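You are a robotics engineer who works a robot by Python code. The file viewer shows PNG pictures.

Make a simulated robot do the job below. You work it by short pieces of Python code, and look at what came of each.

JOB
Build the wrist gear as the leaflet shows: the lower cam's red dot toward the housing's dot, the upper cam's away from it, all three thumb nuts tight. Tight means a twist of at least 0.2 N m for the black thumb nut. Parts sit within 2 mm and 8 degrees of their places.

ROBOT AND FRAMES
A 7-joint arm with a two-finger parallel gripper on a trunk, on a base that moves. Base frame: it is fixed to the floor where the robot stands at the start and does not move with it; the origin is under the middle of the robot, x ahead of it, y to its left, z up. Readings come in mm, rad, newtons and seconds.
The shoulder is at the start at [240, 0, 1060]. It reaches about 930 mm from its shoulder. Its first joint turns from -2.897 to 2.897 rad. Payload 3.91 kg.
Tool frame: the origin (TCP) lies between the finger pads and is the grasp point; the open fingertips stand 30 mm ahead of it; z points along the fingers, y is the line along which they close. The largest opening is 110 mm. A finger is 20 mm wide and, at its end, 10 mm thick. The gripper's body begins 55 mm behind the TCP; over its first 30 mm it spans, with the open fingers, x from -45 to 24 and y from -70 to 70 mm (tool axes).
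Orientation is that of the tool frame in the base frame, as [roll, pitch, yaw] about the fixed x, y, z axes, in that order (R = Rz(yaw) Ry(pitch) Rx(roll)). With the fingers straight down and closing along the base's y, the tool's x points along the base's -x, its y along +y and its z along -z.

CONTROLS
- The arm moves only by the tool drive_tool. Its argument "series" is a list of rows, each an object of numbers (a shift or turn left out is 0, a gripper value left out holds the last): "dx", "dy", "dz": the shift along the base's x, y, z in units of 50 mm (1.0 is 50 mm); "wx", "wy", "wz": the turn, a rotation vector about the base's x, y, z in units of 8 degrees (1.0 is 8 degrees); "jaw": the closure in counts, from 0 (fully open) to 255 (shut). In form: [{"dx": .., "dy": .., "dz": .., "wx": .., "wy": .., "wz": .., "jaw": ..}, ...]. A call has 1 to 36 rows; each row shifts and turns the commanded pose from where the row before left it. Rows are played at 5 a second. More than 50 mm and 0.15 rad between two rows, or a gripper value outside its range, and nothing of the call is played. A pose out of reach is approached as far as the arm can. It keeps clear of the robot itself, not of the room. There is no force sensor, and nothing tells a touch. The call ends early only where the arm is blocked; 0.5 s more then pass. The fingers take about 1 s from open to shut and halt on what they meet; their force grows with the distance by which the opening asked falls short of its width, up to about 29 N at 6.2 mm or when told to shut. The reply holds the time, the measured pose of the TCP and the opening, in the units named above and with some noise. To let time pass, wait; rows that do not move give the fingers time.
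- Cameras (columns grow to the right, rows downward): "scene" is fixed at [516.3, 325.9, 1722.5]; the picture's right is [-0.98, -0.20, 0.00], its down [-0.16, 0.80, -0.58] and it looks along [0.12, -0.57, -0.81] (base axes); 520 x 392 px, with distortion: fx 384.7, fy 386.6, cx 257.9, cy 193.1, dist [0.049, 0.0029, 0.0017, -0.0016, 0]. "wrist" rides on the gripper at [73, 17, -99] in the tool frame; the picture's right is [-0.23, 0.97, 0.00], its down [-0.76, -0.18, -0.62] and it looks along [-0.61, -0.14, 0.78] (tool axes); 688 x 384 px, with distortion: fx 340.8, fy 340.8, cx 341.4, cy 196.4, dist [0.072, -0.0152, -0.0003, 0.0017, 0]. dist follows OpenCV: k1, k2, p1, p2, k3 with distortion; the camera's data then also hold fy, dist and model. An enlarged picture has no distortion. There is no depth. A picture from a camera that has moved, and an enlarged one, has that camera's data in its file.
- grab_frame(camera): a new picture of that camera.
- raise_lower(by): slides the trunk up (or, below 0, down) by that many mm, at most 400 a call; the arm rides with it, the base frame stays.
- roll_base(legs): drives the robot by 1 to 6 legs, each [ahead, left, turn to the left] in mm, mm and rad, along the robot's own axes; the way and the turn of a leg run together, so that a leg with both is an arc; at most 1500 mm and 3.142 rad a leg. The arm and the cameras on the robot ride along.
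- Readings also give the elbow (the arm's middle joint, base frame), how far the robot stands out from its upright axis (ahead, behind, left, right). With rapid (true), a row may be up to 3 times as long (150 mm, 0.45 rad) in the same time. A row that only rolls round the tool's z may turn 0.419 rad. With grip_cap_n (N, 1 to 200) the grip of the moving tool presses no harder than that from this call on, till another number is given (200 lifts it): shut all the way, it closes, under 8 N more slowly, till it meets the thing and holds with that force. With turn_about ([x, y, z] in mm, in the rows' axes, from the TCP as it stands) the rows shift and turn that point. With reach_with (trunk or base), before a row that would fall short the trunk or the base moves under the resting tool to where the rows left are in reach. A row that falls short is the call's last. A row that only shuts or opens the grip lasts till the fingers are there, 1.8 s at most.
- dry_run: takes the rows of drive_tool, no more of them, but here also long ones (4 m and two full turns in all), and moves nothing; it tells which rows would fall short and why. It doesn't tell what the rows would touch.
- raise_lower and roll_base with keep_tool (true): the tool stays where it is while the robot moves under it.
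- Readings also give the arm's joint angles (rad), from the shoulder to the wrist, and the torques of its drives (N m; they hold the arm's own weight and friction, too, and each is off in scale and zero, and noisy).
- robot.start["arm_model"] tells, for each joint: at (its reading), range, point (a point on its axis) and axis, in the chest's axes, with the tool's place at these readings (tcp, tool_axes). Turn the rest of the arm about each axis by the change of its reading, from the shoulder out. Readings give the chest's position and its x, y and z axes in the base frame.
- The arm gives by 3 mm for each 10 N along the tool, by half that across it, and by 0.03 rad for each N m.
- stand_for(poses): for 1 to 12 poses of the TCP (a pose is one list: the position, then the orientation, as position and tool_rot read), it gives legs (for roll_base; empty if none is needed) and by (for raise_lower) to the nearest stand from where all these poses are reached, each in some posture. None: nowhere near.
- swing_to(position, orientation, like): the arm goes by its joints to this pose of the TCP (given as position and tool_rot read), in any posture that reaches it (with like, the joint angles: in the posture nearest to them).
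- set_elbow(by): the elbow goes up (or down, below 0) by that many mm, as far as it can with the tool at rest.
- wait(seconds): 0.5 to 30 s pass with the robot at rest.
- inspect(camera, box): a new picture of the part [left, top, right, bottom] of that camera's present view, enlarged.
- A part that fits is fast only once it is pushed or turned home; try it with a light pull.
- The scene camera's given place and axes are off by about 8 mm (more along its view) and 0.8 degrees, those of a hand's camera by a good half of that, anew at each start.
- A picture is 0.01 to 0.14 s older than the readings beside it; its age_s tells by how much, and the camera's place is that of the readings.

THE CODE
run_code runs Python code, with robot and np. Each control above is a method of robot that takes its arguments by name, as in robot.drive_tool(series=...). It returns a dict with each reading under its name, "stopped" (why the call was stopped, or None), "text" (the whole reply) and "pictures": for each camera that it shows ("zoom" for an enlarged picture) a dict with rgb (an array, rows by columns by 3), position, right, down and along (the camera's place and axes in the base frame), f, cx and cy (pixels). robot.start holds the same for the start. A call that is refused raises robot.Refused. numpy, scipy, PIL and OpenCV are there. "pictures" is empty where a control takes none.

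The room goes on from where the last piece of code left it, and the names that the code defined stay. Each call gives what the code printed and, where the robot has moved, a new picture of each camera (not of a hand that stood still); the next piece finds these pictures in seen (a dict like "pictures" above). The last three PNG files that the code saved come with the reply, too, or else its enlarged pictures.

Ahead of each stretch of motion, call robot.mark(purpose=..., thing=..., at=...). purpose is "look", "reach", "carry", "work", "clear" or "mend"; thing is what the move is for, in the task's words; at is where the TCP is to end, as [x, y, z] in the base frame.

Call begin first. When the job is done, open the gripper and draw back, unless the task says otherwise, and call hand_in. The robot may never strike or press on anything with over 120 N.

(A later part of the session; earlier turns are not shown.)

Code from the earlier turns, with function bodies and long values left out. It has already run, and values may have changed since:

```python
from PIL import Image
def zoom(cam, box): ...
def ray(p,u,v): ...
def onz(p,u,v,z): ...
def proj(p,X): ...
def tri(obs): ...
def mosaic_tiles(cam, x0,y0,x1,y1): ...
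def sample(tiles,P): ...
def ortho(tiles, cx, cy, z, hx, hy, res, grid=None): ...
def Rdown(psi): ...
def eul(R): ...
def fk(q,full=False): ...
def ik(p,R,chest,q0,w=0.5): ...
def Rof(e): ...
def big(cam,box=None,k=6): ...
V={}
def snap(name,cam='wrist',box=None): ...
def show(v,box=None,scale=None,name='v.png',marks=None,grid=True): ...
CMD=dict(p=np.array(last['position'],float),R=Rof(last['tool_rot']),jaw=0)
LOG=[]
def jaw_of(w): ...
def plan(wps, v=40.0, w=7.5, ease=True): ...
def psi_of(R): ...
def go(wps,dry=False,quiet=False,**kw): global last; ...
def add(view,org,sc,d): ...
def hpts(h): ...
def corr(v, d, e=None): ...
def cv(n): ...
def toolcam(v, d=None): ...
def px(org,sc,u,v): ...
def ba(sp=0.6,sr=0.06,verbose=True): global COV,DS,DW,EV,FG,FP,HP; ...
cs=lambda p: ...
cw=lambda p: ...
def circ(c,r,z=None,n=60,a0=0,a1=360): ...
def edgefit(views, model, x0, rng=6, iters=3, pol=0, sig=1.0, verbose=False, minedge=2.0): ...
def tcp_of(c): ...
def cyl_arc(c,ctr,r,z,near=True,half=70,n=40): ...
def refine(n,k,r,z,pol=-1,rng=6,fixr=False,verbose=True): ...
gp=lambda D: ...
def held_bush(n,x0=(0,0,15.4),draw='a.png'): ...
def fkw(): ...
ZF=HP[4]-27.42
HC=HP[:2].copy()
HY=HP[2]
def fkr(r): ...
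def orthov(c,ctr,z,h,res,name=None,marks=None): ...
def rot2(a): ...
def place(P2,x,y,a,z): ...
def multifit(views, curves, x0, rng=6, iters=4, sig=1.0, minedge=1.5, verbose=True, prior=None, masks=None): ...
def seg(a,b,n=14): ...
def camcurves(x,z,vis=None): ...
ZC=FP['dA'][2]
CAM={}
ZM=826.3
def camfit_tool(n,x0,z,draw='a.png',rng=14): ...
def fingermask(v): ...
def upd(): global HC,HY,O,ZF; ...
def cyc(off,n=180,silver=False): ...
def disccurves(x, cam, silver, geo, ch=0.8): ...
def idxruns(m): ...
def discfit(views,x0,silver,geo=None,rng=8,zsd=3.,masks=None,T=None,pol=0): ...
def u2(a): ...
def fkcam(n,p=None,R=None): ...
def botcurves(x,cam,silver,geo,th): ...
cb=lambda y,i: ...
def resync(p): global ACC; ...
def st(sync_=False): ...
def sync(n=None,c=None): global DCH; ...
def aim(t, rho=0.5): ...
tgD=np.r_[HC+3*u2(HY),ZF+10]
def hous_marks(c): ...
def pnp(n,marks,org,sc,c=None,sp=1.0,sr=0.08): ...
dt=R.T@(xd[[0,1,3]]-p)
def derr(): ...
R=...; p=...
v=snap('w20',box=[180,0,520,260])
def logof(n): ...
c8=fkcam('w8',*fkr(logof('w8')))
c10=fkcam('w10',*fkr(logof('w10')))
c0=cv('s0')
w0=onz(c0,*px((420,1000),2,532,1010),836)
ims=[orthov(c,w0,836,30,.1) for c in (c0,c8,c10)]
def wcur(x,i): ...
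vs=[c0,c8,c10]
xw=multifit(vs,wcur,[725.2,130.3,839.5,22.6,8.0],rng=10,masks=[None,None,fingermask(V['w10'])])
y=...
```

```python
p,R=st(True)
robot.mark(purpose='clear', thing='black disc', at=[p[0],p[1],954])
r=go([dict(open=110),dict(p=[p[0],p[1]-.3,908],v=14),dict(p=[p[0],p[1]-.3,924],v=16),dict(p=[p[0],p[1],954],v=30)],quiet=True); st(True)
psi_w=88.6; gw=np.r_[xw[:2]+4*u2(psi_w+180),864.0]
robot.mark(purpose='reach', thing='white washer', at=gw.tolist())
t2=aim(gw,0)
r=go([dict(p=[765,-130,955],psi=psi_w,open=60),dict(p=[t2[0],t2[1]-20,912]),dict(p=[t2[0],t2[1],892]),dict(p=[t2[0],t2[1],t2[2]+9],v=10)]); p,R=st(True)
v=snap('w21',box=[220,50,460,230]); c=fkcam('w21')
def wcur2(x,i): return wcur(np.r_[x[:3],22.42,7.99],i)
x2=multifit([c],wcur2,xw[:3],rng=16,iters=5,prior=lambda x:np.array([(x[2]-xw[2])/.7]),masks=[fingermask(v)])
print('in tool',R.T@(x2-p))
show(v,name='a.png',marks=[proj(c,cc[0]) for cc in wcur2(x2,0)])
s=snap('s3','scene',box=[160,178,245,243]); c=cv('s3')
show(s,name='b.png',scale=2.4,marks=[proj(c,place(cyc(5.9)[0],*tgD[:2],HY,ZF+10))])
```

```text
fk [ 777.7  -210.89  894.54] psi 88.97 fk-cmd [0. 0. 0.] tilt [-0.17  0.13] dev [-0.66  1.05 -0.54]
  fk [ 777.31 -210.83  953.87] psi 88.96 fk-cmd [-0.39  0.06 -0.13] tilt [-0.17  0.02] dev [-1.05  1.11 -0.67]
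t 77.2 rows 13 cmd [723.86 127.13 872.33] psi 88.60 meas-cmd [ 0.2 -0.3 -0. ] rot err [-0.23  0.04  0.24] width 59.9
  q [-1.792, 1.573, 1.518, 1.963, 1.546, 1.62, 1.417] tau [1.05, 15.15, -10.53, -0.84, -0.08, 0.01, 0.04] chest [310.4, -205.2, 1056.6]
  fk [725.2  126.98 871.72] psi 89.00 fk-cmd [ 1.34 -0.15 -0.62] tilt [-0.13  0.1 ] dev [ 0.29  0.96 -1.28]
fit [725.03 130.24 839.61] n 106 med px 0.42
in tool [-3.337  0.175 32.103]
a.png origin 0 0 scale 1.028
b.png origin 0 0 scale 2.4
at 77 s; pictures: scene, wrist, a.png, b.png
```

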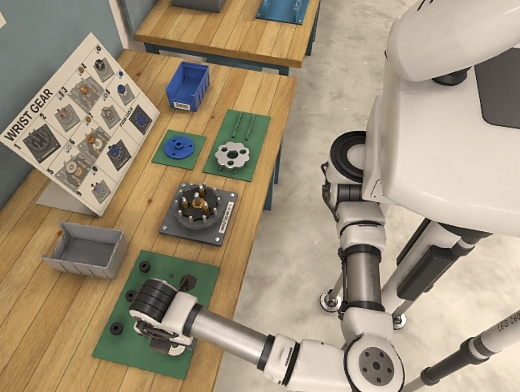

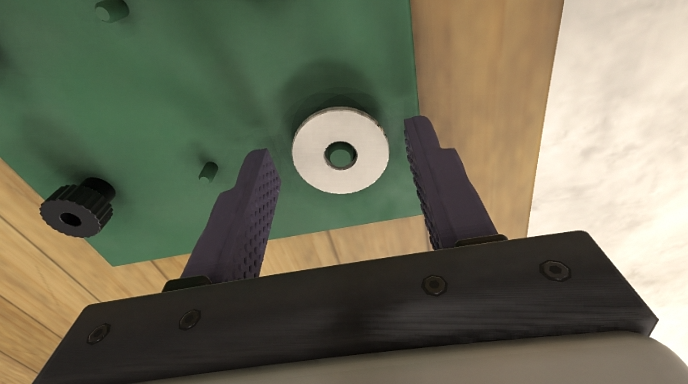

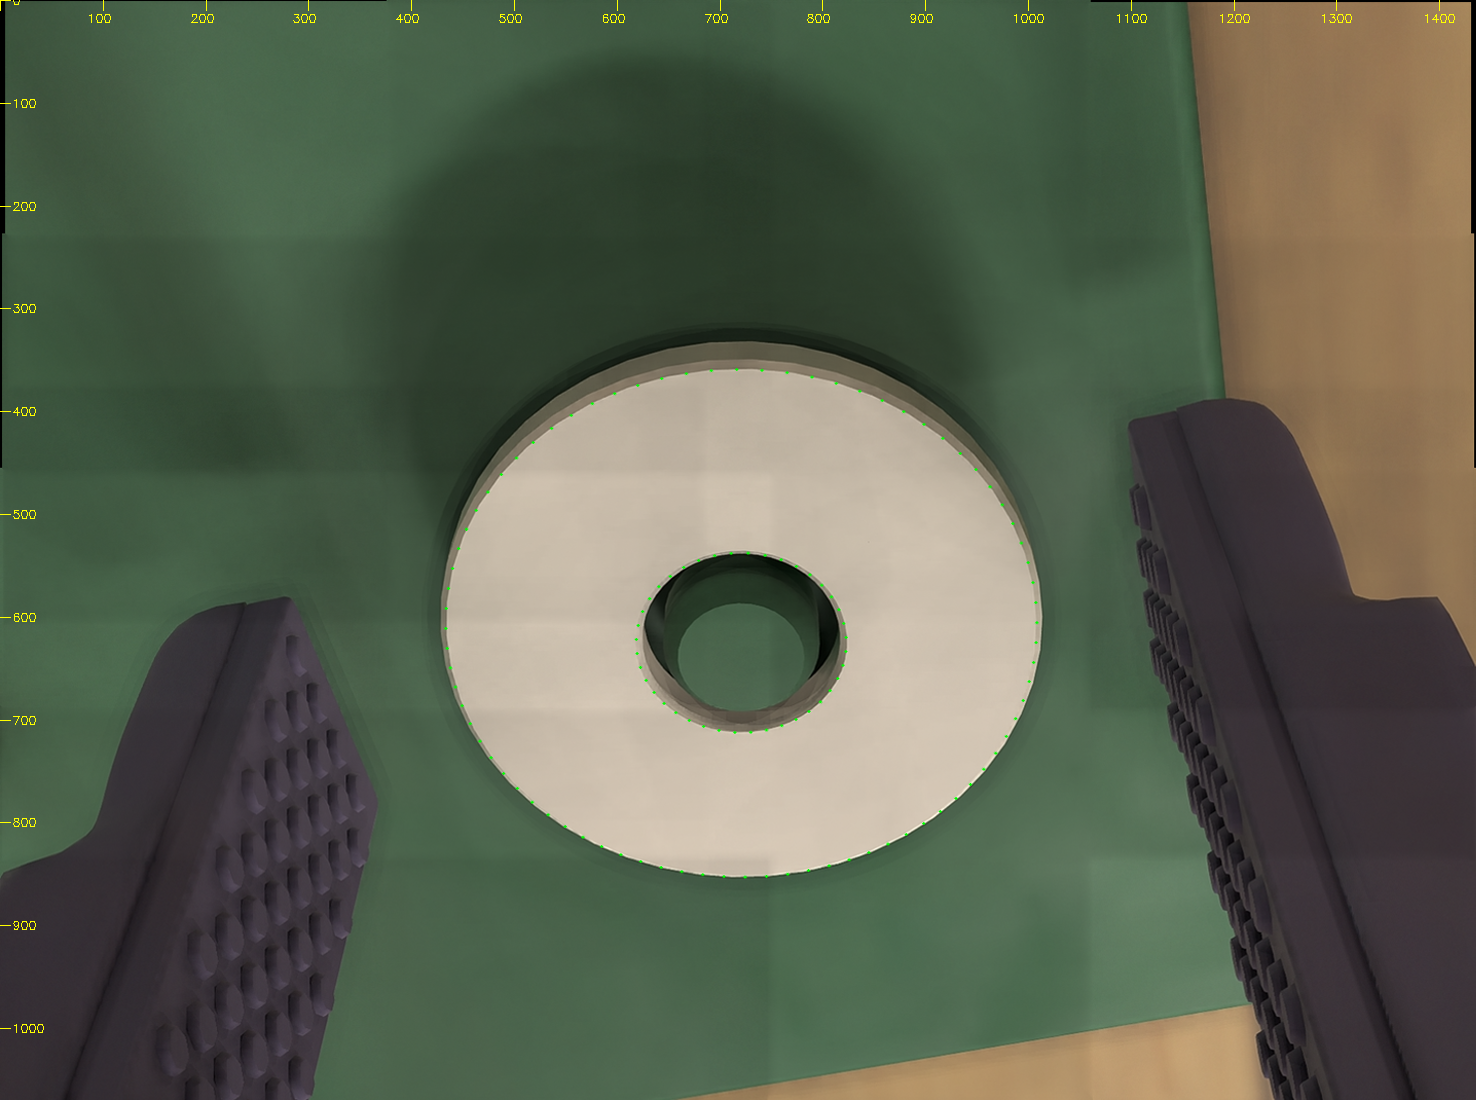

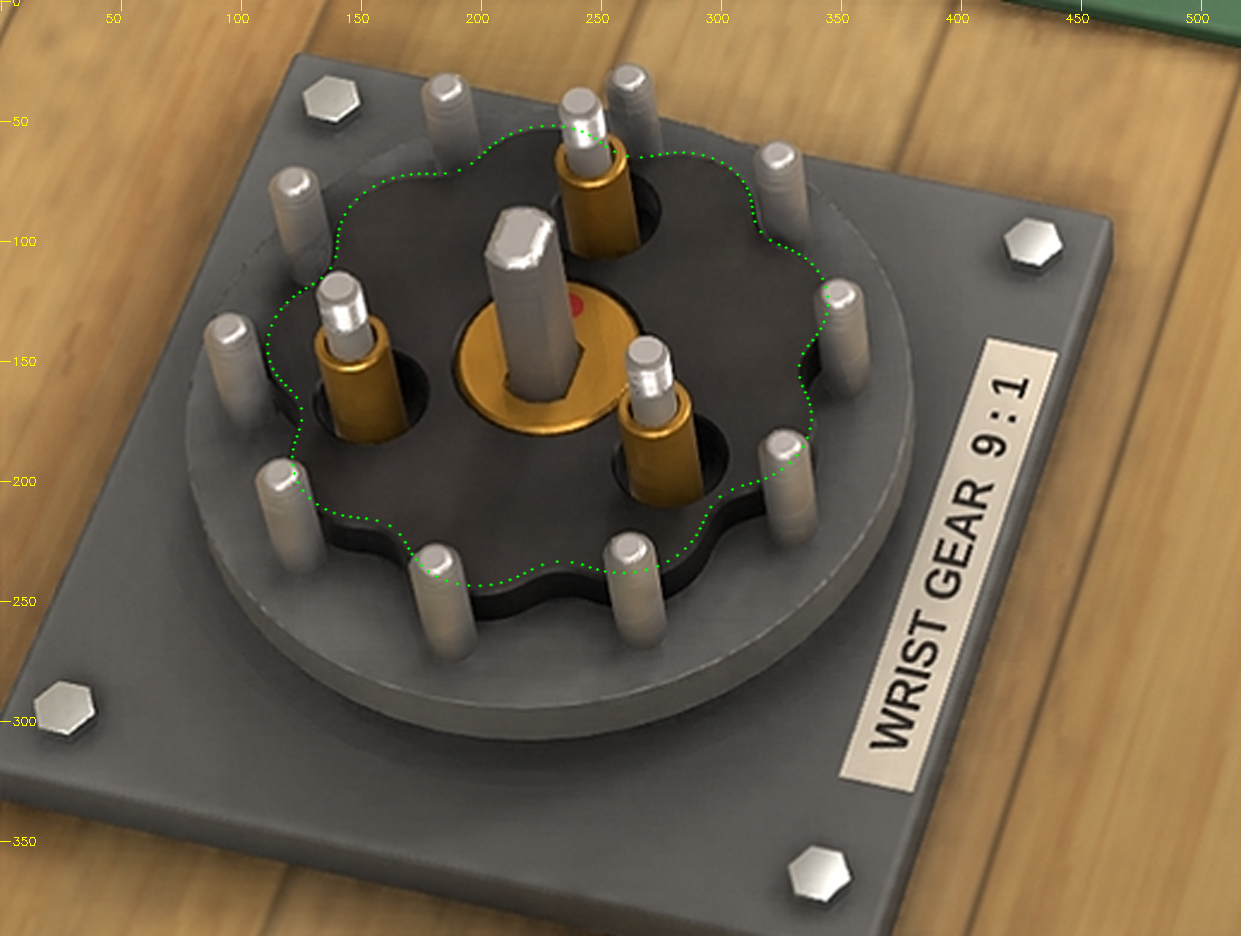

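```python
g=p+R@np.array([0.4,0.1,8.0])
r=go([dict(p=g,v=4)]); p,R=st(True); print('in tool',R.T@(x2-p))
r=go([dict(open=0)]); p,R=st(True)
v=snap('w22',box=[270,80,410,210]); c=fkcam('w22')
x3=multifit([c],wcur2,x2,rng=12,iters=5,prior=lambda x:np.array([(x[2]-xw[2])/.7]),masks=[fingermask(v)])
wt=R.T@(x3-p); print('in tool',wt)
show(v,name='a.png',marks=[proj(c,cc[0]) for cc in wcur2(x3,0)])
```

```text
t 78.2 rows 3 cmd [725.08 126.56 863.72] psi 88.60 meas-cmd [ 0.  -0.4 -0. ] rot err [-0.23 -0.09  0.24] width 59.9
  q [-1.794, 1.562, 1.532, 1.965, 1.56, 1.609, 1.417] tau [2.14, 15.25, -10.57, -1.15, -0.11, 0.04, 0.06] chest [310.4, -205.2, 1056.5]
  fk [725.09 126.73 863.48] psi 89.03 fk-cmd [ 0.01  0.17 -0.24] tilt [-0.24 -0.02] dev [ 0.3   1.13 -1.52]
in tool [-3.61   0.13  23.855]
t 79.3 rows 1 cmd [725.09 126.73 863.48] psi 88.60 meas-cmd [ 1.1 -1.2  0.6] rot err [-0.23  0.04  0.24] width 44.8
  q [-1.791, 1.562, 1.534, 1.962, 1.56, 1.609, 1.417] tau [1.22, 15.5, -10.63, -0.8, -0.1, 0.08, 0.04] chest [310.5, -205.2, 1056.5]
  fk [725.79 126.75 862.72] psi 89.03 fk-cmd [ 0.71  0.02 -0.76] tilt [-0.27  0.09] dev [ 1.01  1.15 -2.28]
fit [725.69 129.75 838.55] n 97 med px 0.28
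in tool [-3.115  0.115 24.16 ]
a.png origin 0 0 scale 1.4212
at 79 s; pictures: scene, wrist, a.png
```

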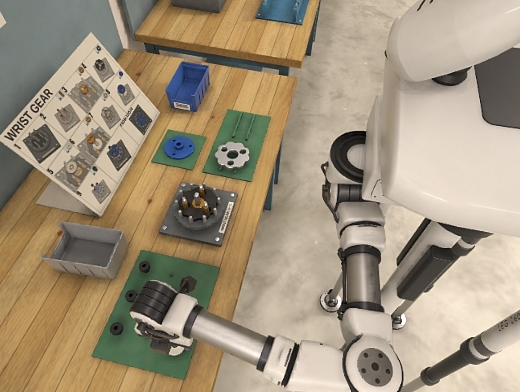

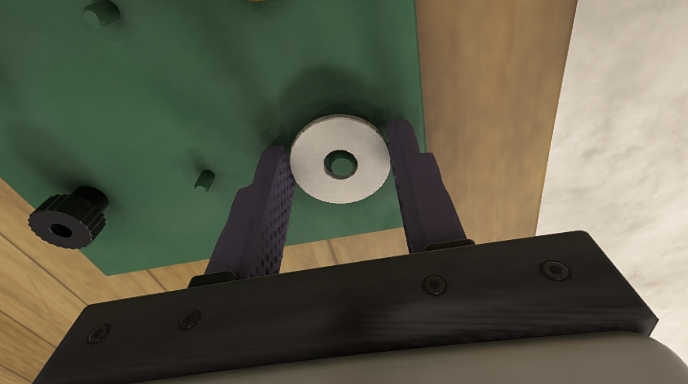

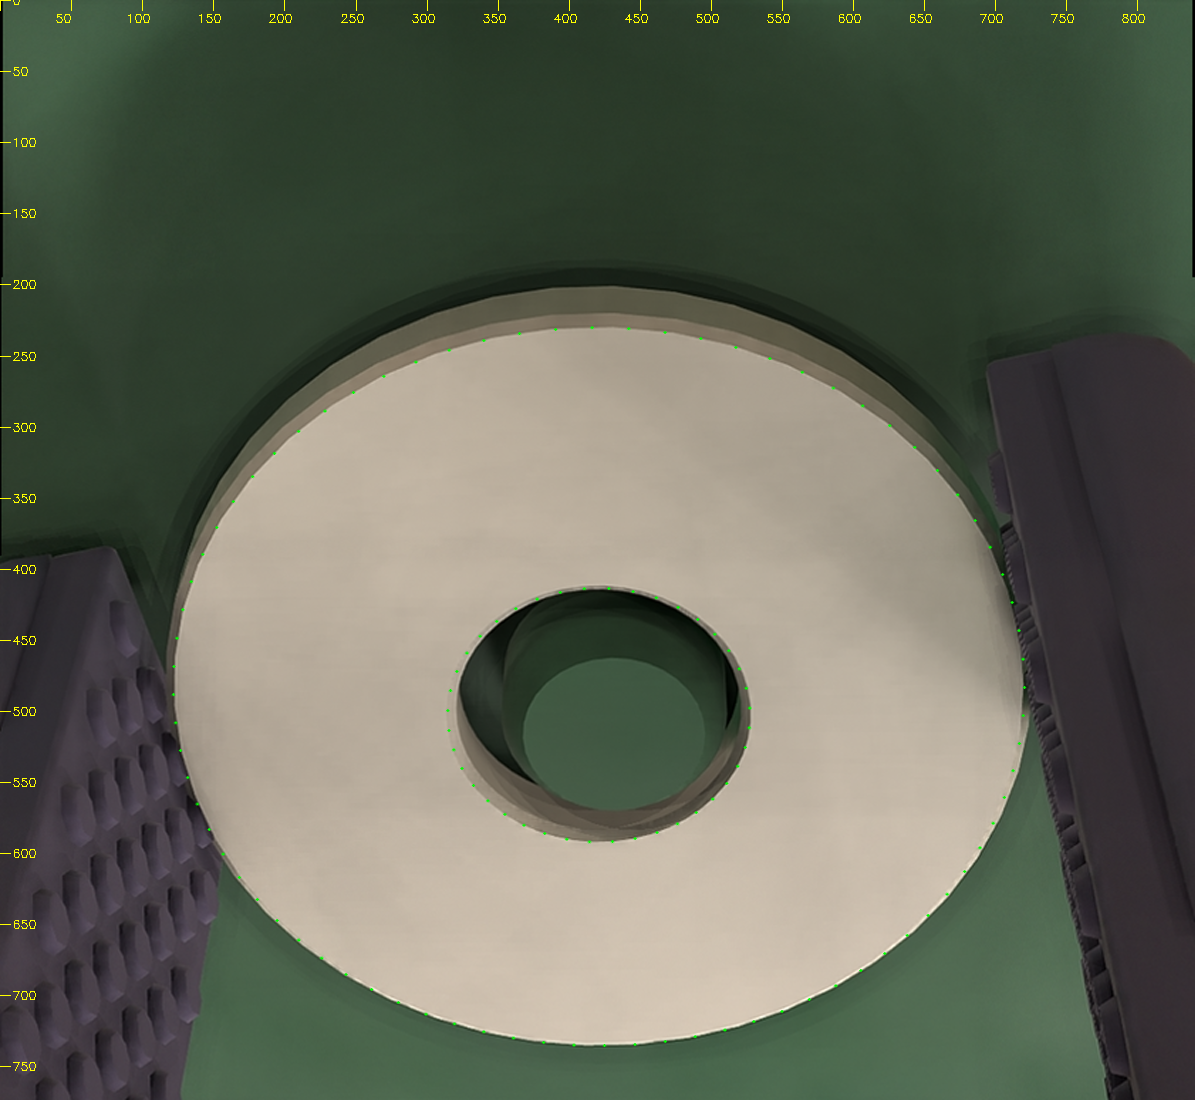

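```python
tg=np.r_[HC,HP[7]]-R@np.array([wt[0],wt[1],wt[2]+4]); print(tg)
robot.mark(purpose='carry', thing='white washer', at=[tg[0],tg[1],ZF+40.3])
t2=aim(tg,0); g=CMD['p'].copy()
r=go([dict(p=g+[0,0,10],v=10),dict(p=[735,75,925]),dict(p=[768,-130,960]),dict(p=[t2[0],t2[1],960]),dict(p=[t2[0],t2[1],t2[2]+7],v=6)]); p,R=st()
v=snap('w23',box=[180,0,520,260]); c=fkcam('w23')
x4=multifit([c],wcur2,p+R@wt,rng=6,iters=5,prior=lambda x:np.array([(x[2]-(p+R@wt)[2])/.5]),masks=[fingermask(v)]); print('in tool',R.T@(x4-p))
show(v,name='a.png',marks=hous_marks(c))
```

```text
[ 777.942 -214.064  940.943]
t 82.8 rows 15 cmd [ 778.95 -212.91  945.66] psi 88.60 meas-cmd [-0.5  0.6  1. ] rot err [-0.23 -0.09  0.24] width 44.8
  q [-1.126, 1.772, 1.403, 2.232, 1.307, 1.574, 0.466] tau [1.41, 12.75, -9.77, -3.1, -0.11, 0.06, 0.08] chest [309.4, -204.1, 1063.5]
  fk [ 778.75 -213.07  947.06] psi 88.93 fk-cmd [-0.21 -0.16  1.4 ] tilt [-0.23  0.05] dev [ 0.8   0.99 -0.89]
fit [ 778.67 -209.96  922.78] n 75 med px 0.29
in tool [-3.202  0.111 24.264]
a.png origin 0 0 scale 0.7157
at 83 s; pictures: scene, wrist, a.png
```

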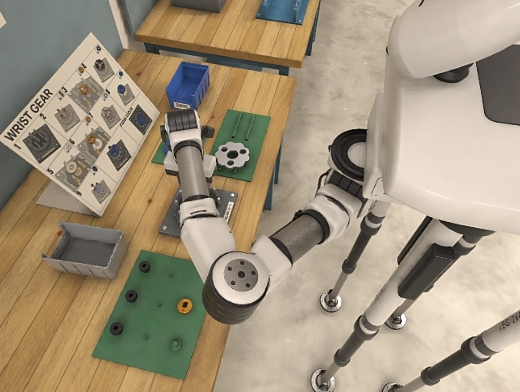

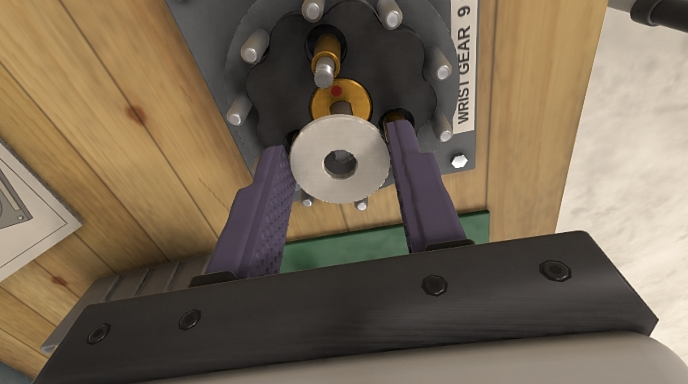

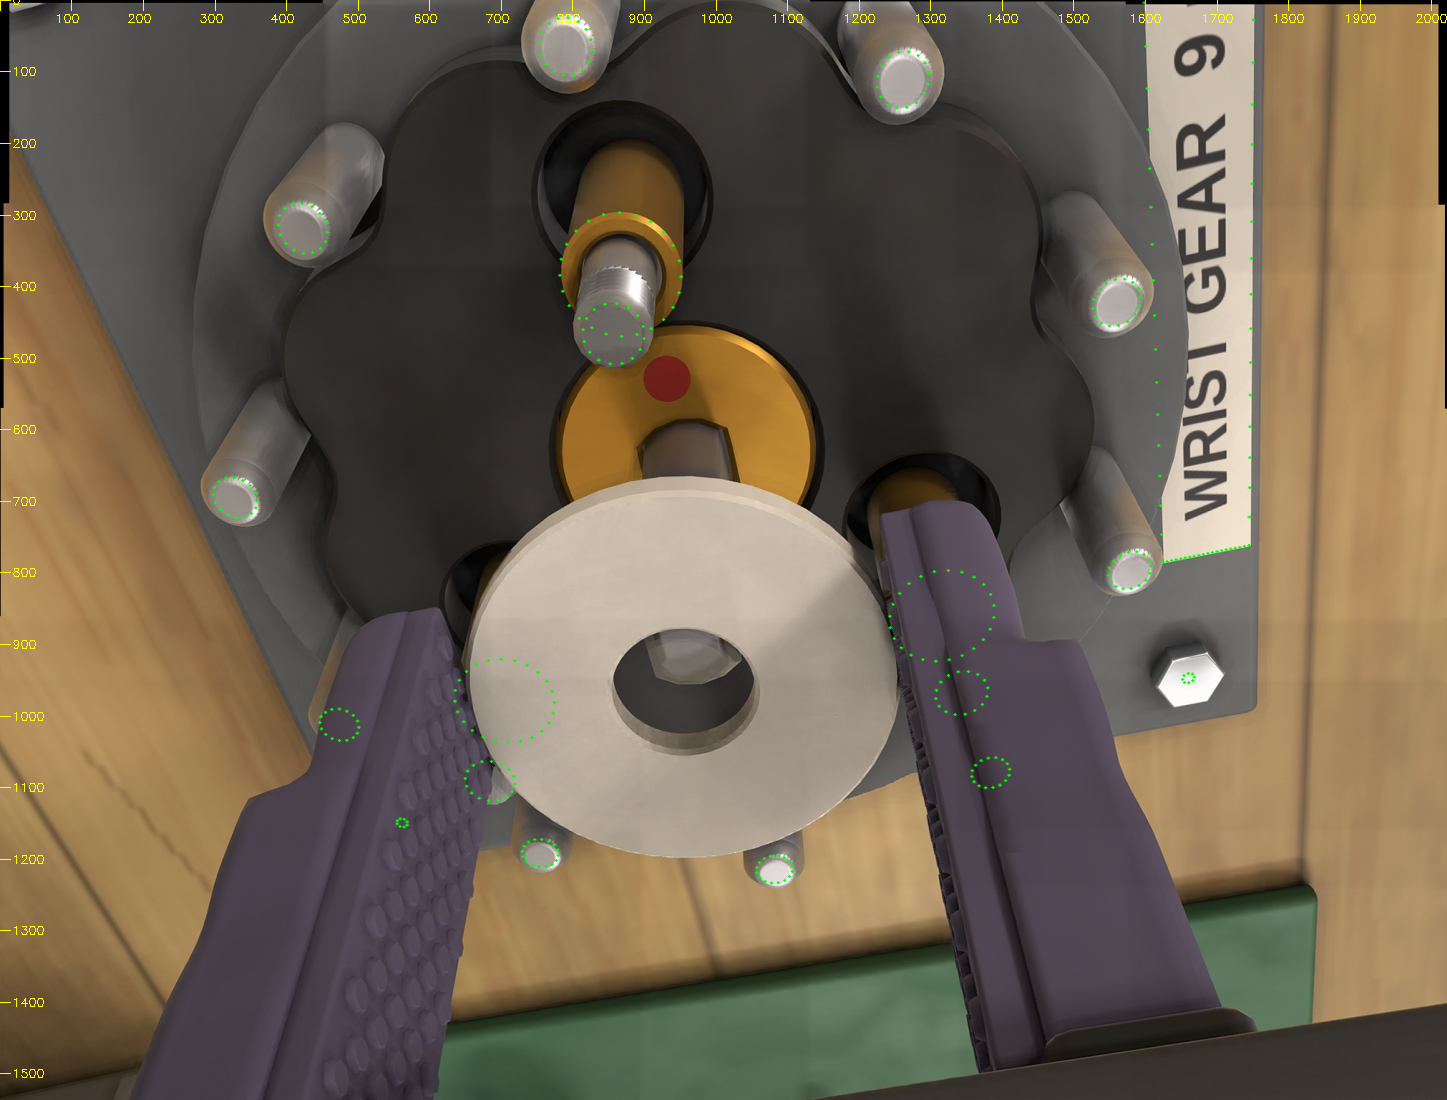

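```python
p,R=st(True); wt=R.T@(x4-p)
def perr(t,tg,th):
    p,R=fkw(); q=p+R@t; e=q[:2]-np.array(tg[:2]); print('  part err',e.round(2),'bottom %.1f'%(q[2]-th)); return e,q[2]-th
e,b=perr(wt,HC,4)
r=go([dict(p=p+np.r_[-.6*e,914.2-b],n=2)]); p,R=st(True); e,b=perr(wt,HC,4)
assert np.linalg.norm(e)<1.6
r=go([dict(p=p+np.r_[-.3*e,905-b],v=2.5)]); p,R=st(True); e,b=perr(wt,HC,4)
z=zoom('wrist',[270,90,410,210])
```

```text
fk [ 778.75 -213.07  947.06] psi 88.93 fk-cmd [-0.21 -0.16  1.4 ] tilt [-0.23  0.05] dev [ 0.8   0.99 -0.89]
  part err [0.84 1.11] bottom 918.8
t 83.5 rows 2 cmd [ 778.24 -213.74  942.48] psi 88.60 meas-cmd [-0.1 -0.2 -1. ] rot err [-0.23  0.04  0.24] width 44.8
  q [-1.126, 1.768, 1.414, 2.239, 1.318, 1.567, 0.461] tau [0.9, 12.78, -9.76, -2.4, -0.01, 0.03, 0.0] chest [309.5, -204.1, 1063.5]
  fk [ 777.81 -213.41  942.19] psi 88.96 fk-cmd [-0.43  0.32 -0.29] tilt [-0.17  0.01] dev [ 0.37  1.32 -1.17]
  part err [-0.08  0.8 ] bottom 913.9
t 84.6 rows 4 cmd [ 777.84 -213.65  933.27] psi 88.60 meas-cmd [-0.5 -0.8  0.7] rot err [-0.46 -0.02  0.13] width 44.8
  q [-1.127, 1.758, 1.431, 2.244, 1.337, 1.555, 0.461] tau [0.46, 12.8, -8.59, -2.31, 0.12, 0.68, 0.0] chest [309.5, -204.3, 1063.5]
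  fk [ 778.39 -213.32  934.65] psi 88.92 fk-cmd [0.56 0.33 1.38] tilt [-0.37 -0.13] dev [0.93 1.65 0.2 ]
  part err [0.56 0.8 ] bottom 906.4
at 85 s; pictures: scene, wrist, 582_zoom.png
```

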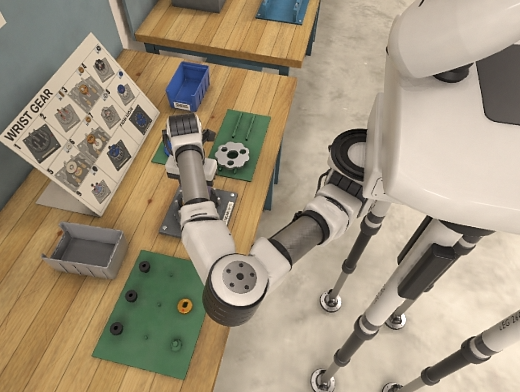

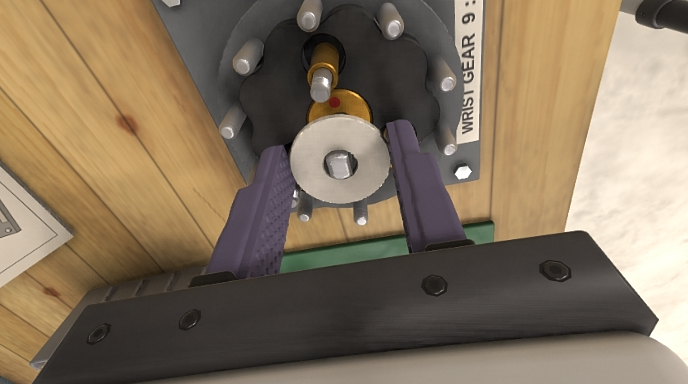

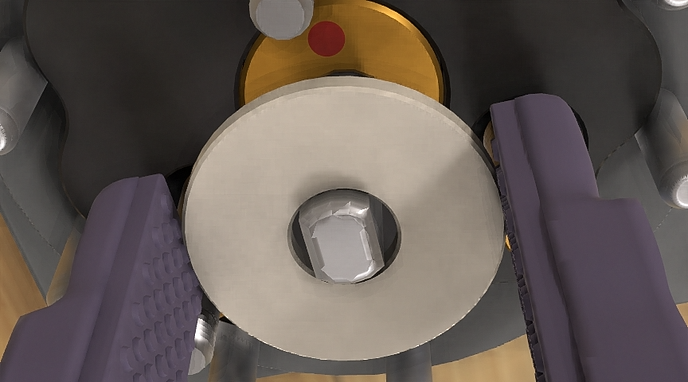

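```python
r=go([dict(p=p+np.r_[-.8*e,-6],v=6),dict(p=np.r_[p[:2]-.8*e,907],v=8),dict(p=np.r_[p[:2]-.8*e,ZF+40.2],v=3)]); p,R=st(True); e,b=perr(wt,HC,4)
z=zoom('wrist',[260,80,420,220])
```

```text
t 86.3 rows 7 cmd [ 777.94 -213.97  902.05] psi 88.60 meas-cmd [-0.2  0.1  0.4] rot err [-0.29  0.03  0.41] width 44.8
  q [-1.121, 1.724, 1.511, 2.26, 1.412, 1.515, 0.449] tau [1.16, 13.71, -8.76, -2.32, -0.09, 0.48, 0.0] chest [309.4, -204.1, 1063.5]
  fk [ 778.17 -213.31  901.89] psi 89.01 fk-cmd [ 0.22  0.65 -0.16] tilt [-0.28  0.03] dev [1.15 2.3  0.05]
  part err [0.26 0.85] bottom 873.6
at 86 s; pictures: scene, wrist, 585_zoom.png
```

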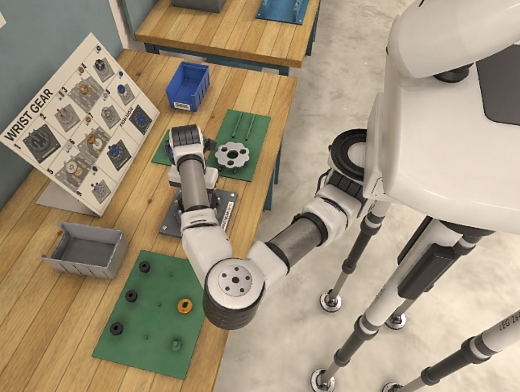

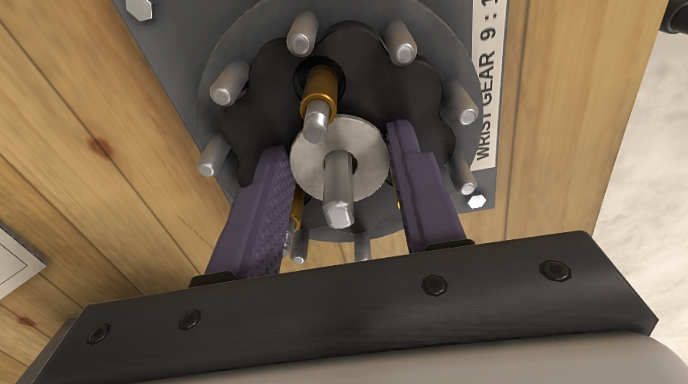

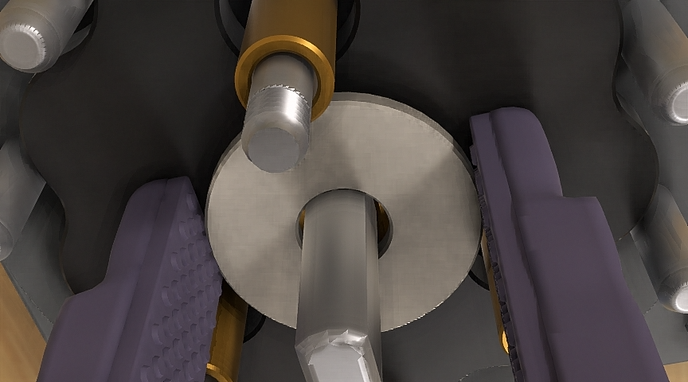

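```python
robot.mark(purpose='clear', thing='white washer', at=[p[0],p[1],954])
r=go([dict(open=54),dict(p=[p[0],p[1]-.8,918],v=16),dict(p=[p[0],p[1]-.8,954],v=25)],quiet=True); st(True)
a=CAM['dB'][2]; g=np.r_[CAM['dB'][:2]-2.5*u2(a),ZM+31.5]; print(g,a)
robot.mark(purpose='reach', thing='upper cam', at=g.tolist())
t2=aim(g,0)
r=go([dict(p=[765,-130,955],psi=89.5,open=48),dict(p=[t2[0],t2[1]-18,905],psi=a-.3),dict(p=[t2[0],t2[1],887]),dict(p=[t2[0],t2[1],t2[2]+8],v=11)]); p,R=st(True)
v=snap('w24',box=[250,60,430,220])
h=R.T@(np.r_[CAM['dB'][:2],ZC]-p); print('expected',h)
xc=camfit_tool('w24',[h[0],h[1],180+a-psi_of(R)],h[2]+.3,rng=10)
s=snap('s4','scene',box=[160,178,245,243]); c=cv('s4')
show(s,name='b.png',scale=2.4,marks=[proj(c,circ(HC,22.4,ZF+14))])
```

```text
fk [ 774.6  -212.18  954.41] psi 89.00 fk-cmd [-3.57  1.93  0.41] tilt [-0.17  0.07] dev [-2.42  4.23  0.45]
[734.458  40.078 857.8  ] 91.30543058012364
t 90.6 rows 11 cmd [732.04  44.31 866.25] psi 91.01 meas-cmd [ 3.1 -3.8 -1.2] rot err [ 0.   -0.03  0.3 ] width 47.8
  q [-1.719, 1.593, 1.55, 2.142, 1.541, 1.578, 1.126] tau [0.74, 14.59, -9.81, -0.86, -0.03, -0.02, 0.01] chest [309.2, -205.4, 1059.3]
  fk [734.01  40.76 865.48] psi 91.26 fk-cmd [ 1.97 -3.55 -0.78] tilt [0.05 0.09] dev [-0.45  0.68 -0.32]
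expected [-1.782 -0.474 28.821]
fit [ -1.3    0.35 179.7   29.76] n 147 med px 0.26
a.png origin 157 266 scale 1.5
b.png origin 0 0 scale 2.4
at 91 s; pictures: scene, wrist, a.png, b.png
```

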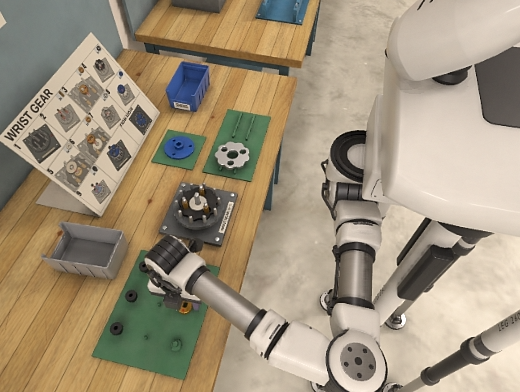

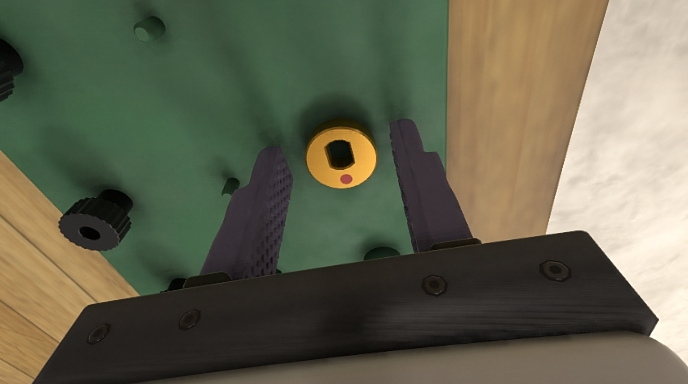

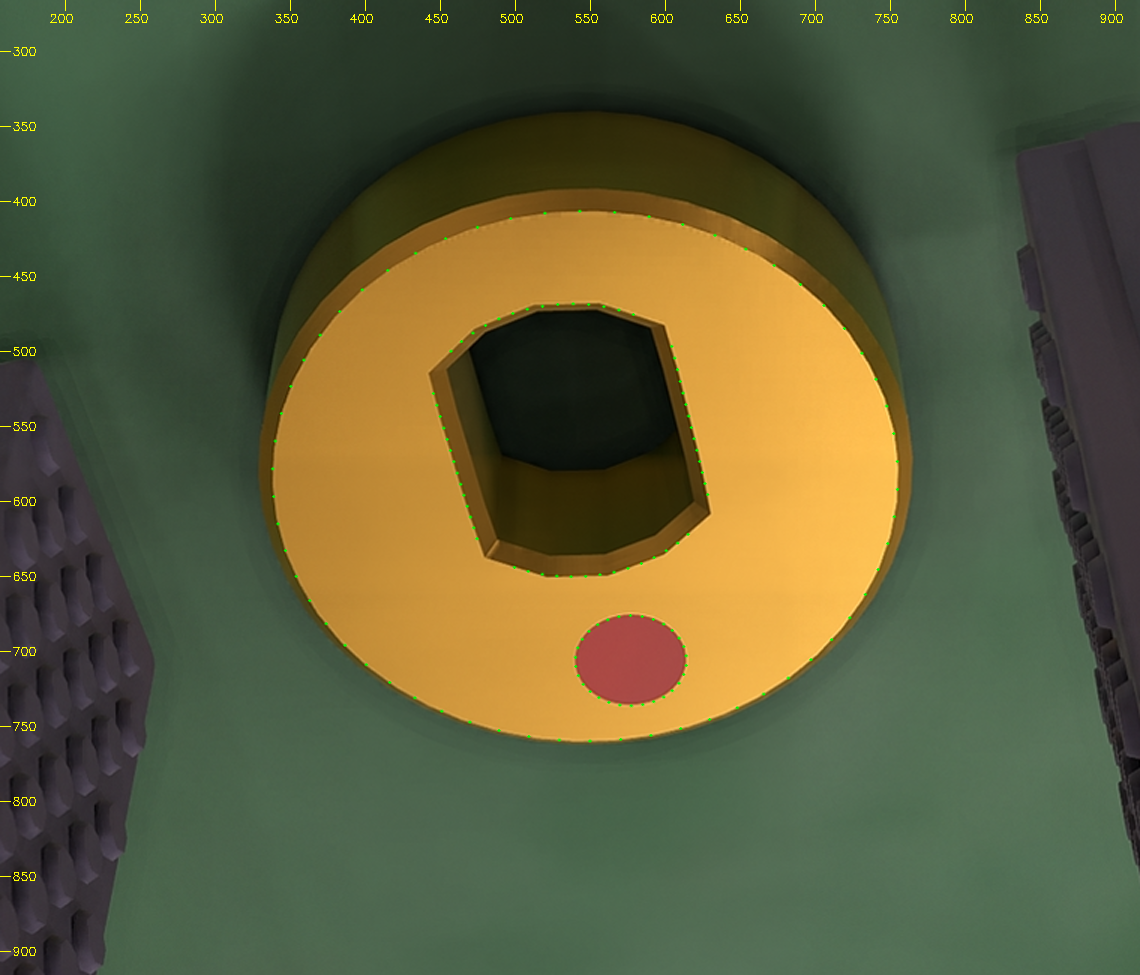

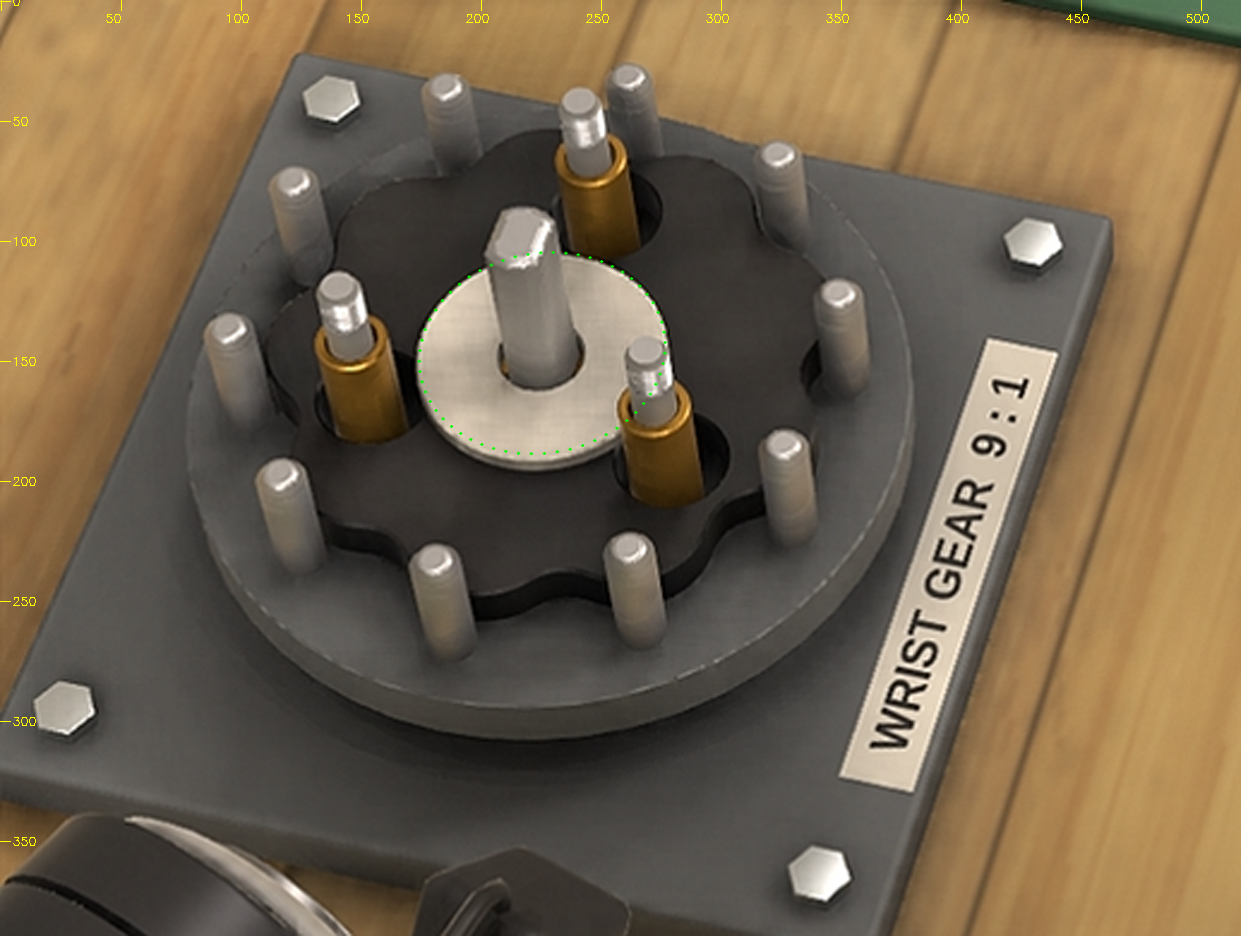

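```python
g=p+R@np.array([1.0,0.2,0]); g[2]=858.2
r=go([dict(p=g,v=4),dict(open=0)]); p,R=st(True)
v=snap('w25',box=[280,80,394,200])
h=R.T@(np.r_[CAM['dB'][:2],ZC]-p); print('expected',h)
xc=camfit_tool('w25',[h[0]+.4,0.05,179.7],h[2]+.8,rng=5)
```

```text
t 92.3 rows 3 cmd [733.83  39.76 858.2 ] psi 91.01 meas-cmd [ 0.3  0.9 -0.3] rot err [ 0.12 -0.03  0.3 ] width 33.1
  q [-1.717, 1.585, 1.566, 2.143, 1.557, 1.567, 1.122] tau [1.42, 14.1, -10.28, -0.93, -0.12, 0.05, 0.01] chest [309.2, -205.4, 1059.3]
  fk [734.83  39.91 858.2 ] psi 91.33 fk-cmd [1.   0.15 0.  ] tilt [ 0.04 -0.03] dev [ 0.55  0.83 -0.32]
expected [-2.666  0.377 21.544]
fit [ -2.33   0.04 179.83  22.45] n 140 med px 0.26
a.png origin 0 210 scale 1.5
at 92 s; pictures: scene, wrist, a.png
```

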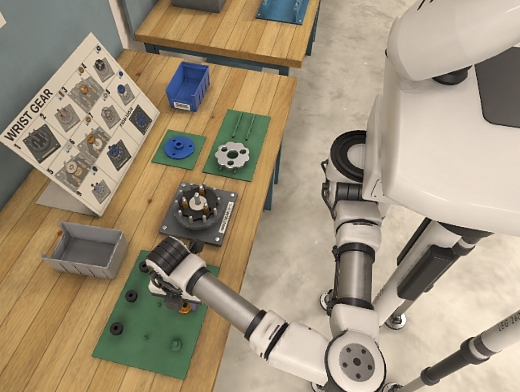

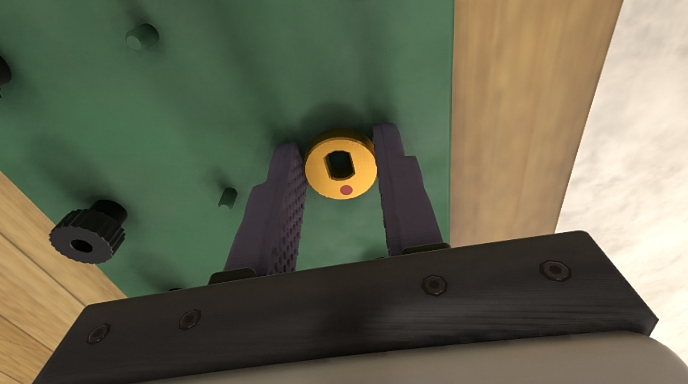

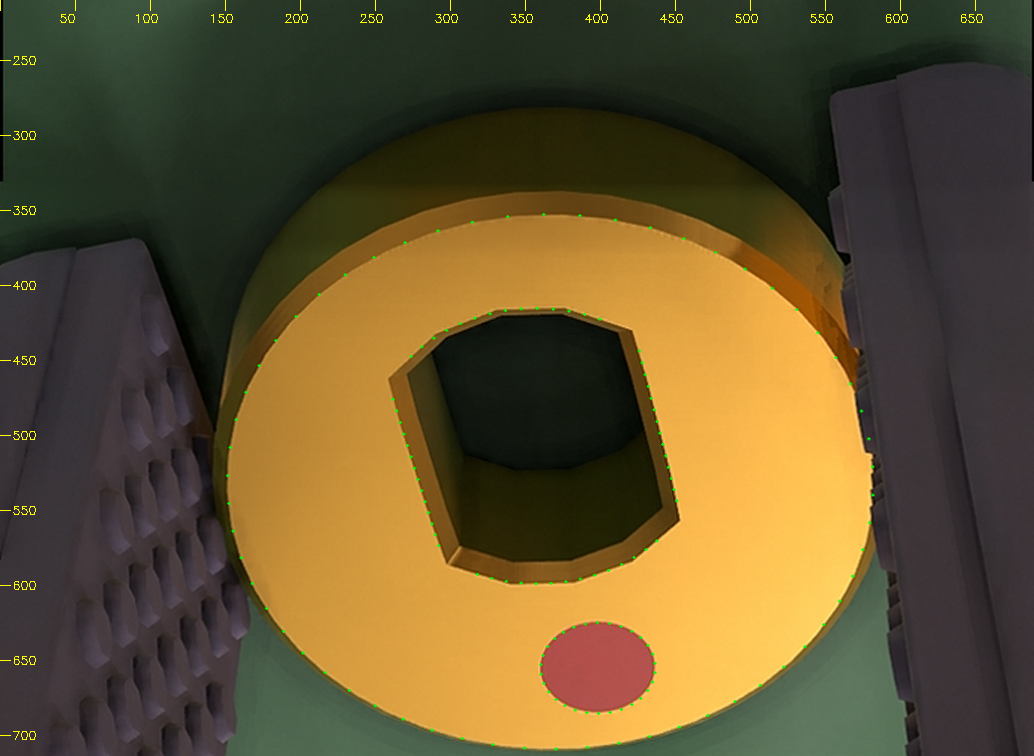

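```python
ct=np.array([xc[0],xc[1],22.3]); psi_t=HY+180-(xc[2]-180)
tg=np.r_[HC,HP[7]]-Rdown(psi_t)@(ct+[0,0,10.2]); print(psi_t,tg)
robot.mark(purpose='carry', thing='upper cam', at=[tg[0],tg[1],ZF+46.4])
t2=aim(tg,0)-[.3,.8,0]; g=CMD['p'].copy()
r=go([dict(p=g+[0,0,10],v=10),dict(p=[742,0,925]),dict(p=[768,-130,963],psi=psi_t-.3),dict(p=[t2[0],t2[1],963]),dict(p=[t2[0],t2[1],tg[2]+5.5],v=6)]); p,R=st(True)
v=snap('w26',box=[180,0,520,260]); c=fkcam('w26')
xc=camfit_tool('w26',xc[:3],xc[3],rng=4,draw=None)
e,b=perr(ct,HC,10.2)
show(v,name='a.png',marks=hous_marks(c))
```

```text
88.86280487798452 [ 777.831 -213.406  945.269]
t 95.2 rows 13 cmd [ 778.08 -213.37  950.77] psi 88.56 meas-cmd [-1.  -0.2  0.8] rot err [ 0.11 -0.15  0.16] width 33.1
  q [-1.133, 1.81, 1.395, 2.234, 1.278, 1.56, 0.473] tau [0.88, 12.47, -9.75, -2.87, -0.06, -0.02, 0.05] chest [309.2, -205.4, 1059.3]
  fk [ 776.64 -213.1   950.97] psi 88.73 fk-cmd [-1.44  0.28  0.2 ] tilt [ 0.13 -0.12] dev [-0.89  1.11 -0.12]
fit [ -2.37   0.04 179.8   22.51] n 129 med px 0.28
  part err [-1.14  0.36] bottom 918.5
a.png origin 0 0 scale 0.7157
at 95 s; pictures: scene, wrist, a.png
```

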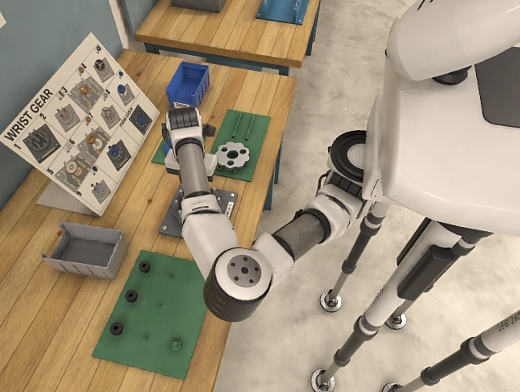

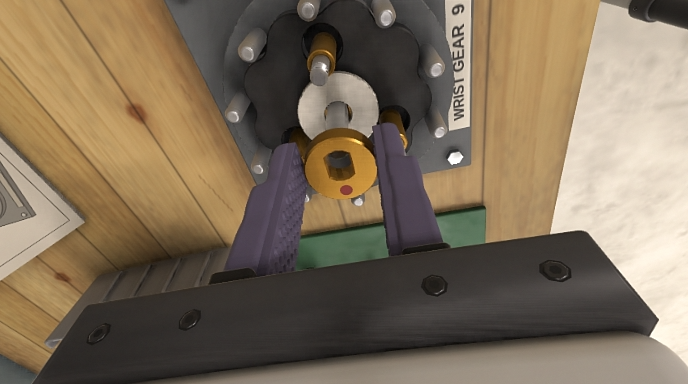

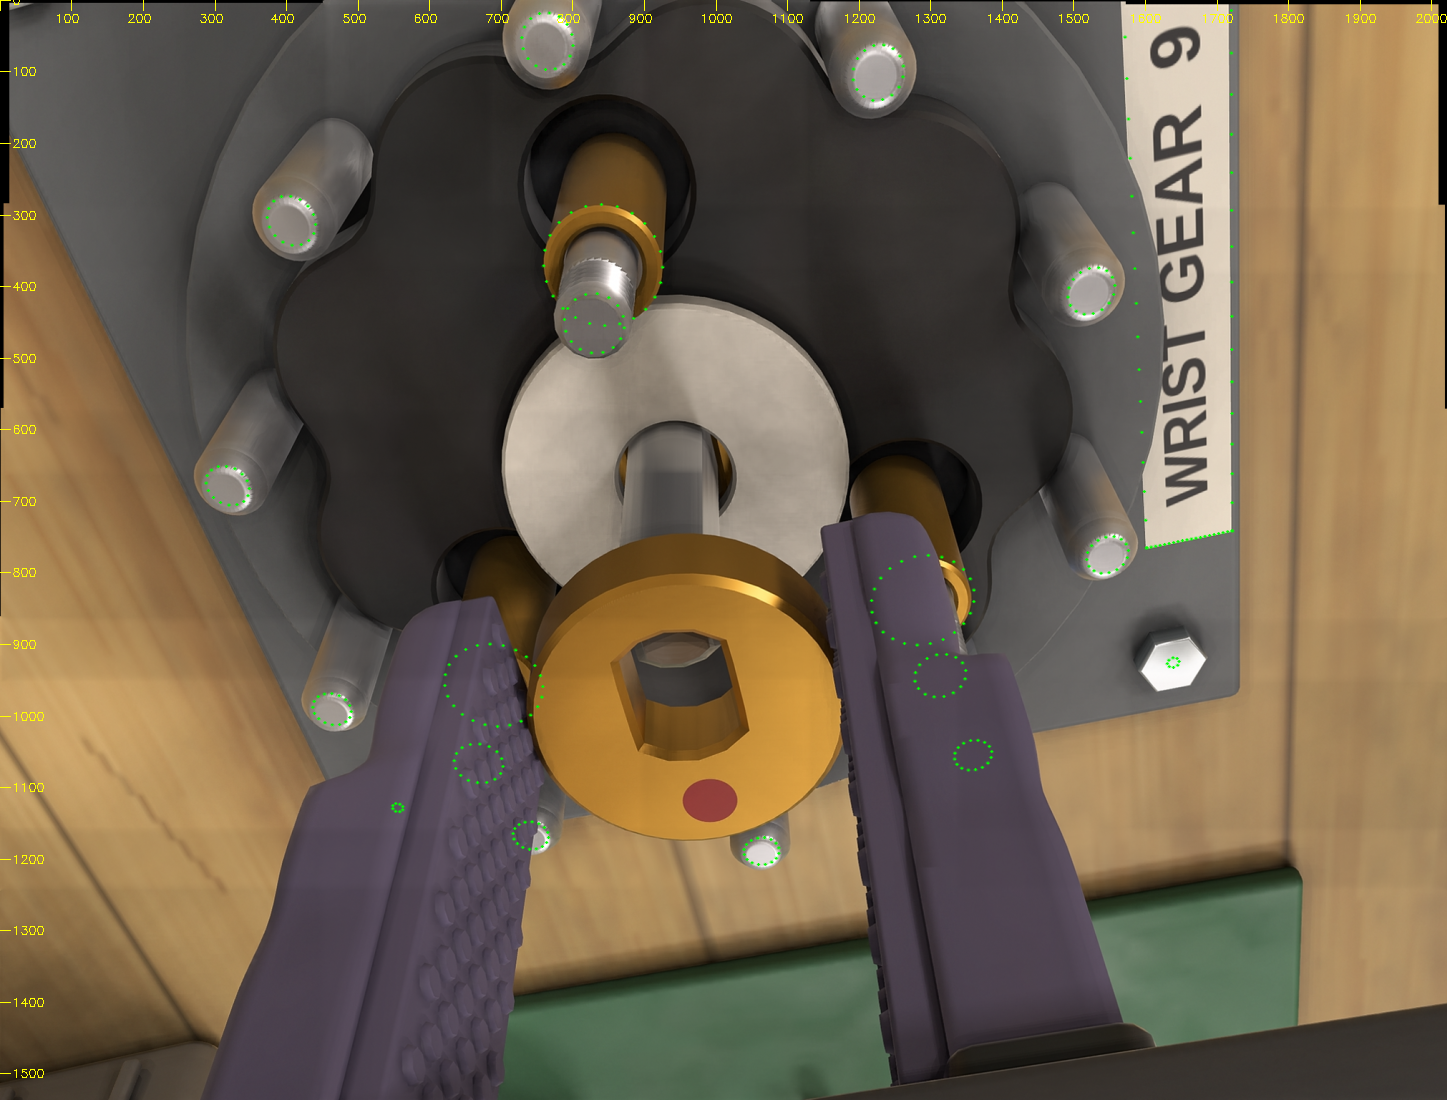

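```python
c=pnp('w26',dict(r0=(544,45),r9=(876,76),r1=(291,224),r8=(1090,294),r2=(226,488),r7=(1106,558),r3=(331,711),r5=(761,854),o0=(594,327),l2=(1231,531),l3=(1146,548)),(0,0),.7157)
p,R=sync(c=c); e,b=perr(ct,HC,10.2)
r=go([dict(p=p+np.r_[-.5*e,914.2-b],n=2)]); p,R=st(True); e,b=perr(ct,HC,10.2)
assert np.linalg.norm(e)<1.6
r=go([dict(p=p+np.r_[-.3*e,905-b],v=3)]); p,R=st(True); e,b=perr(ct,HC,10.2)
assert b<907
r=go([dict(p=p+np.r_[-.7*e,-6],v=6),dict(p=p+np.r_[-.7*e,ZF+14+5-b],v=9),dict(p=p+np.r_[-.7*e,ZF+14-.5-b],v=3)]); p,R=st(True); e,b=perr(ct,HC,10.2)
z=zoom('wrist',[260,80,420,220])
```

```text
pnp [-0.22 -0.39 -0.25  0.05 -0.   -0.04] res [2.4 0.8 1.5 0.5 0.8 1.3 0.7 1.6 1.7 1.2 1.2]
true [ 776.47 -213.41  950.79] psi 88.69 tilt [ 0.18 -0.12] true-cmd [-0.17 -0.31 -0.18] true-fk [-0.17 -0.31 -0.18]
  part err [-1.31  0.04] bottom 918.3
t 96.2 rows 2 cmd [ 777.12 -213.44  946.69] psi 88.56 meas-cmd [ 0.6 -1.6  0.6] rot err [ 0.11 -0.09  0.05] width 33.1
  q [-1.126, 1.794, 1.398, 2.232, 1.29, 1.569, 0.468] tau [1.32, 13.07, -9.37, -2.72, -0.02, 0.0, -0.01] chest [310.5, -205.9, 1058.7]
  fk [ 777.44 -214.19  947.04] psi 88.76 fk-cmd [ 0.32 -0.75  0.35] tilt [0.11 0.01] dev [-0.75  0.04  0.05]
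  part err [-0.39 -0.74] bottom 914.5
t 97.4 rows 4 cmd [ 777.56 -213.97  937.5 ] psi 88.56 meas-cmd [ 0.1  0.8 -1.3] rot err [ 0.11 -0.03  0.05] width 33.1
  q [-1.127, 1.782, 1.424, 2.241, 1.316, 1.555, 0.468] tau [1.59, 13.51, -9.74, -3.05, -0.08, 0.06, -0.01] chest [310.7, -205.9, 1058.7]
  fk [ 777.36 -213.24  935.85] psi 88.62 fk-cmd [-0.2   0.73 -1.64] tilt [ 0.15 -0.  ] dev [-0.95  0.77 -1.59]
  part err [-0.46  0.23] bottom 903.4
t 98.8 rows 6 cmd [ 777.68 -213.4   907.84] psi 88.56 meas-cmd [ 0.6 -1.4  0.1] rot err [ 0.11 -0.03  0.05] width 33.1
  q [-1.119, 1.752, 1.492, 2.253, 1.381, 1.518, 0.457] tau [1.57, 12.93, -9.77, -3.26, 0.34, -0.03, 0.08] chest [310.4, -205.9, 1058.8]
  fk [ 778.79 -213.94  908.03] psi 88.75 fk-cmd [ 1.1  -0.54  0.19] tilt [0.05 0.  ] dev [ 0.16  0.23 -1.4 ]
  part err [ 0.96 -0.51] bottom 875.5
at 99 s; pictures: scene, wrist, 626_zoom.png
```

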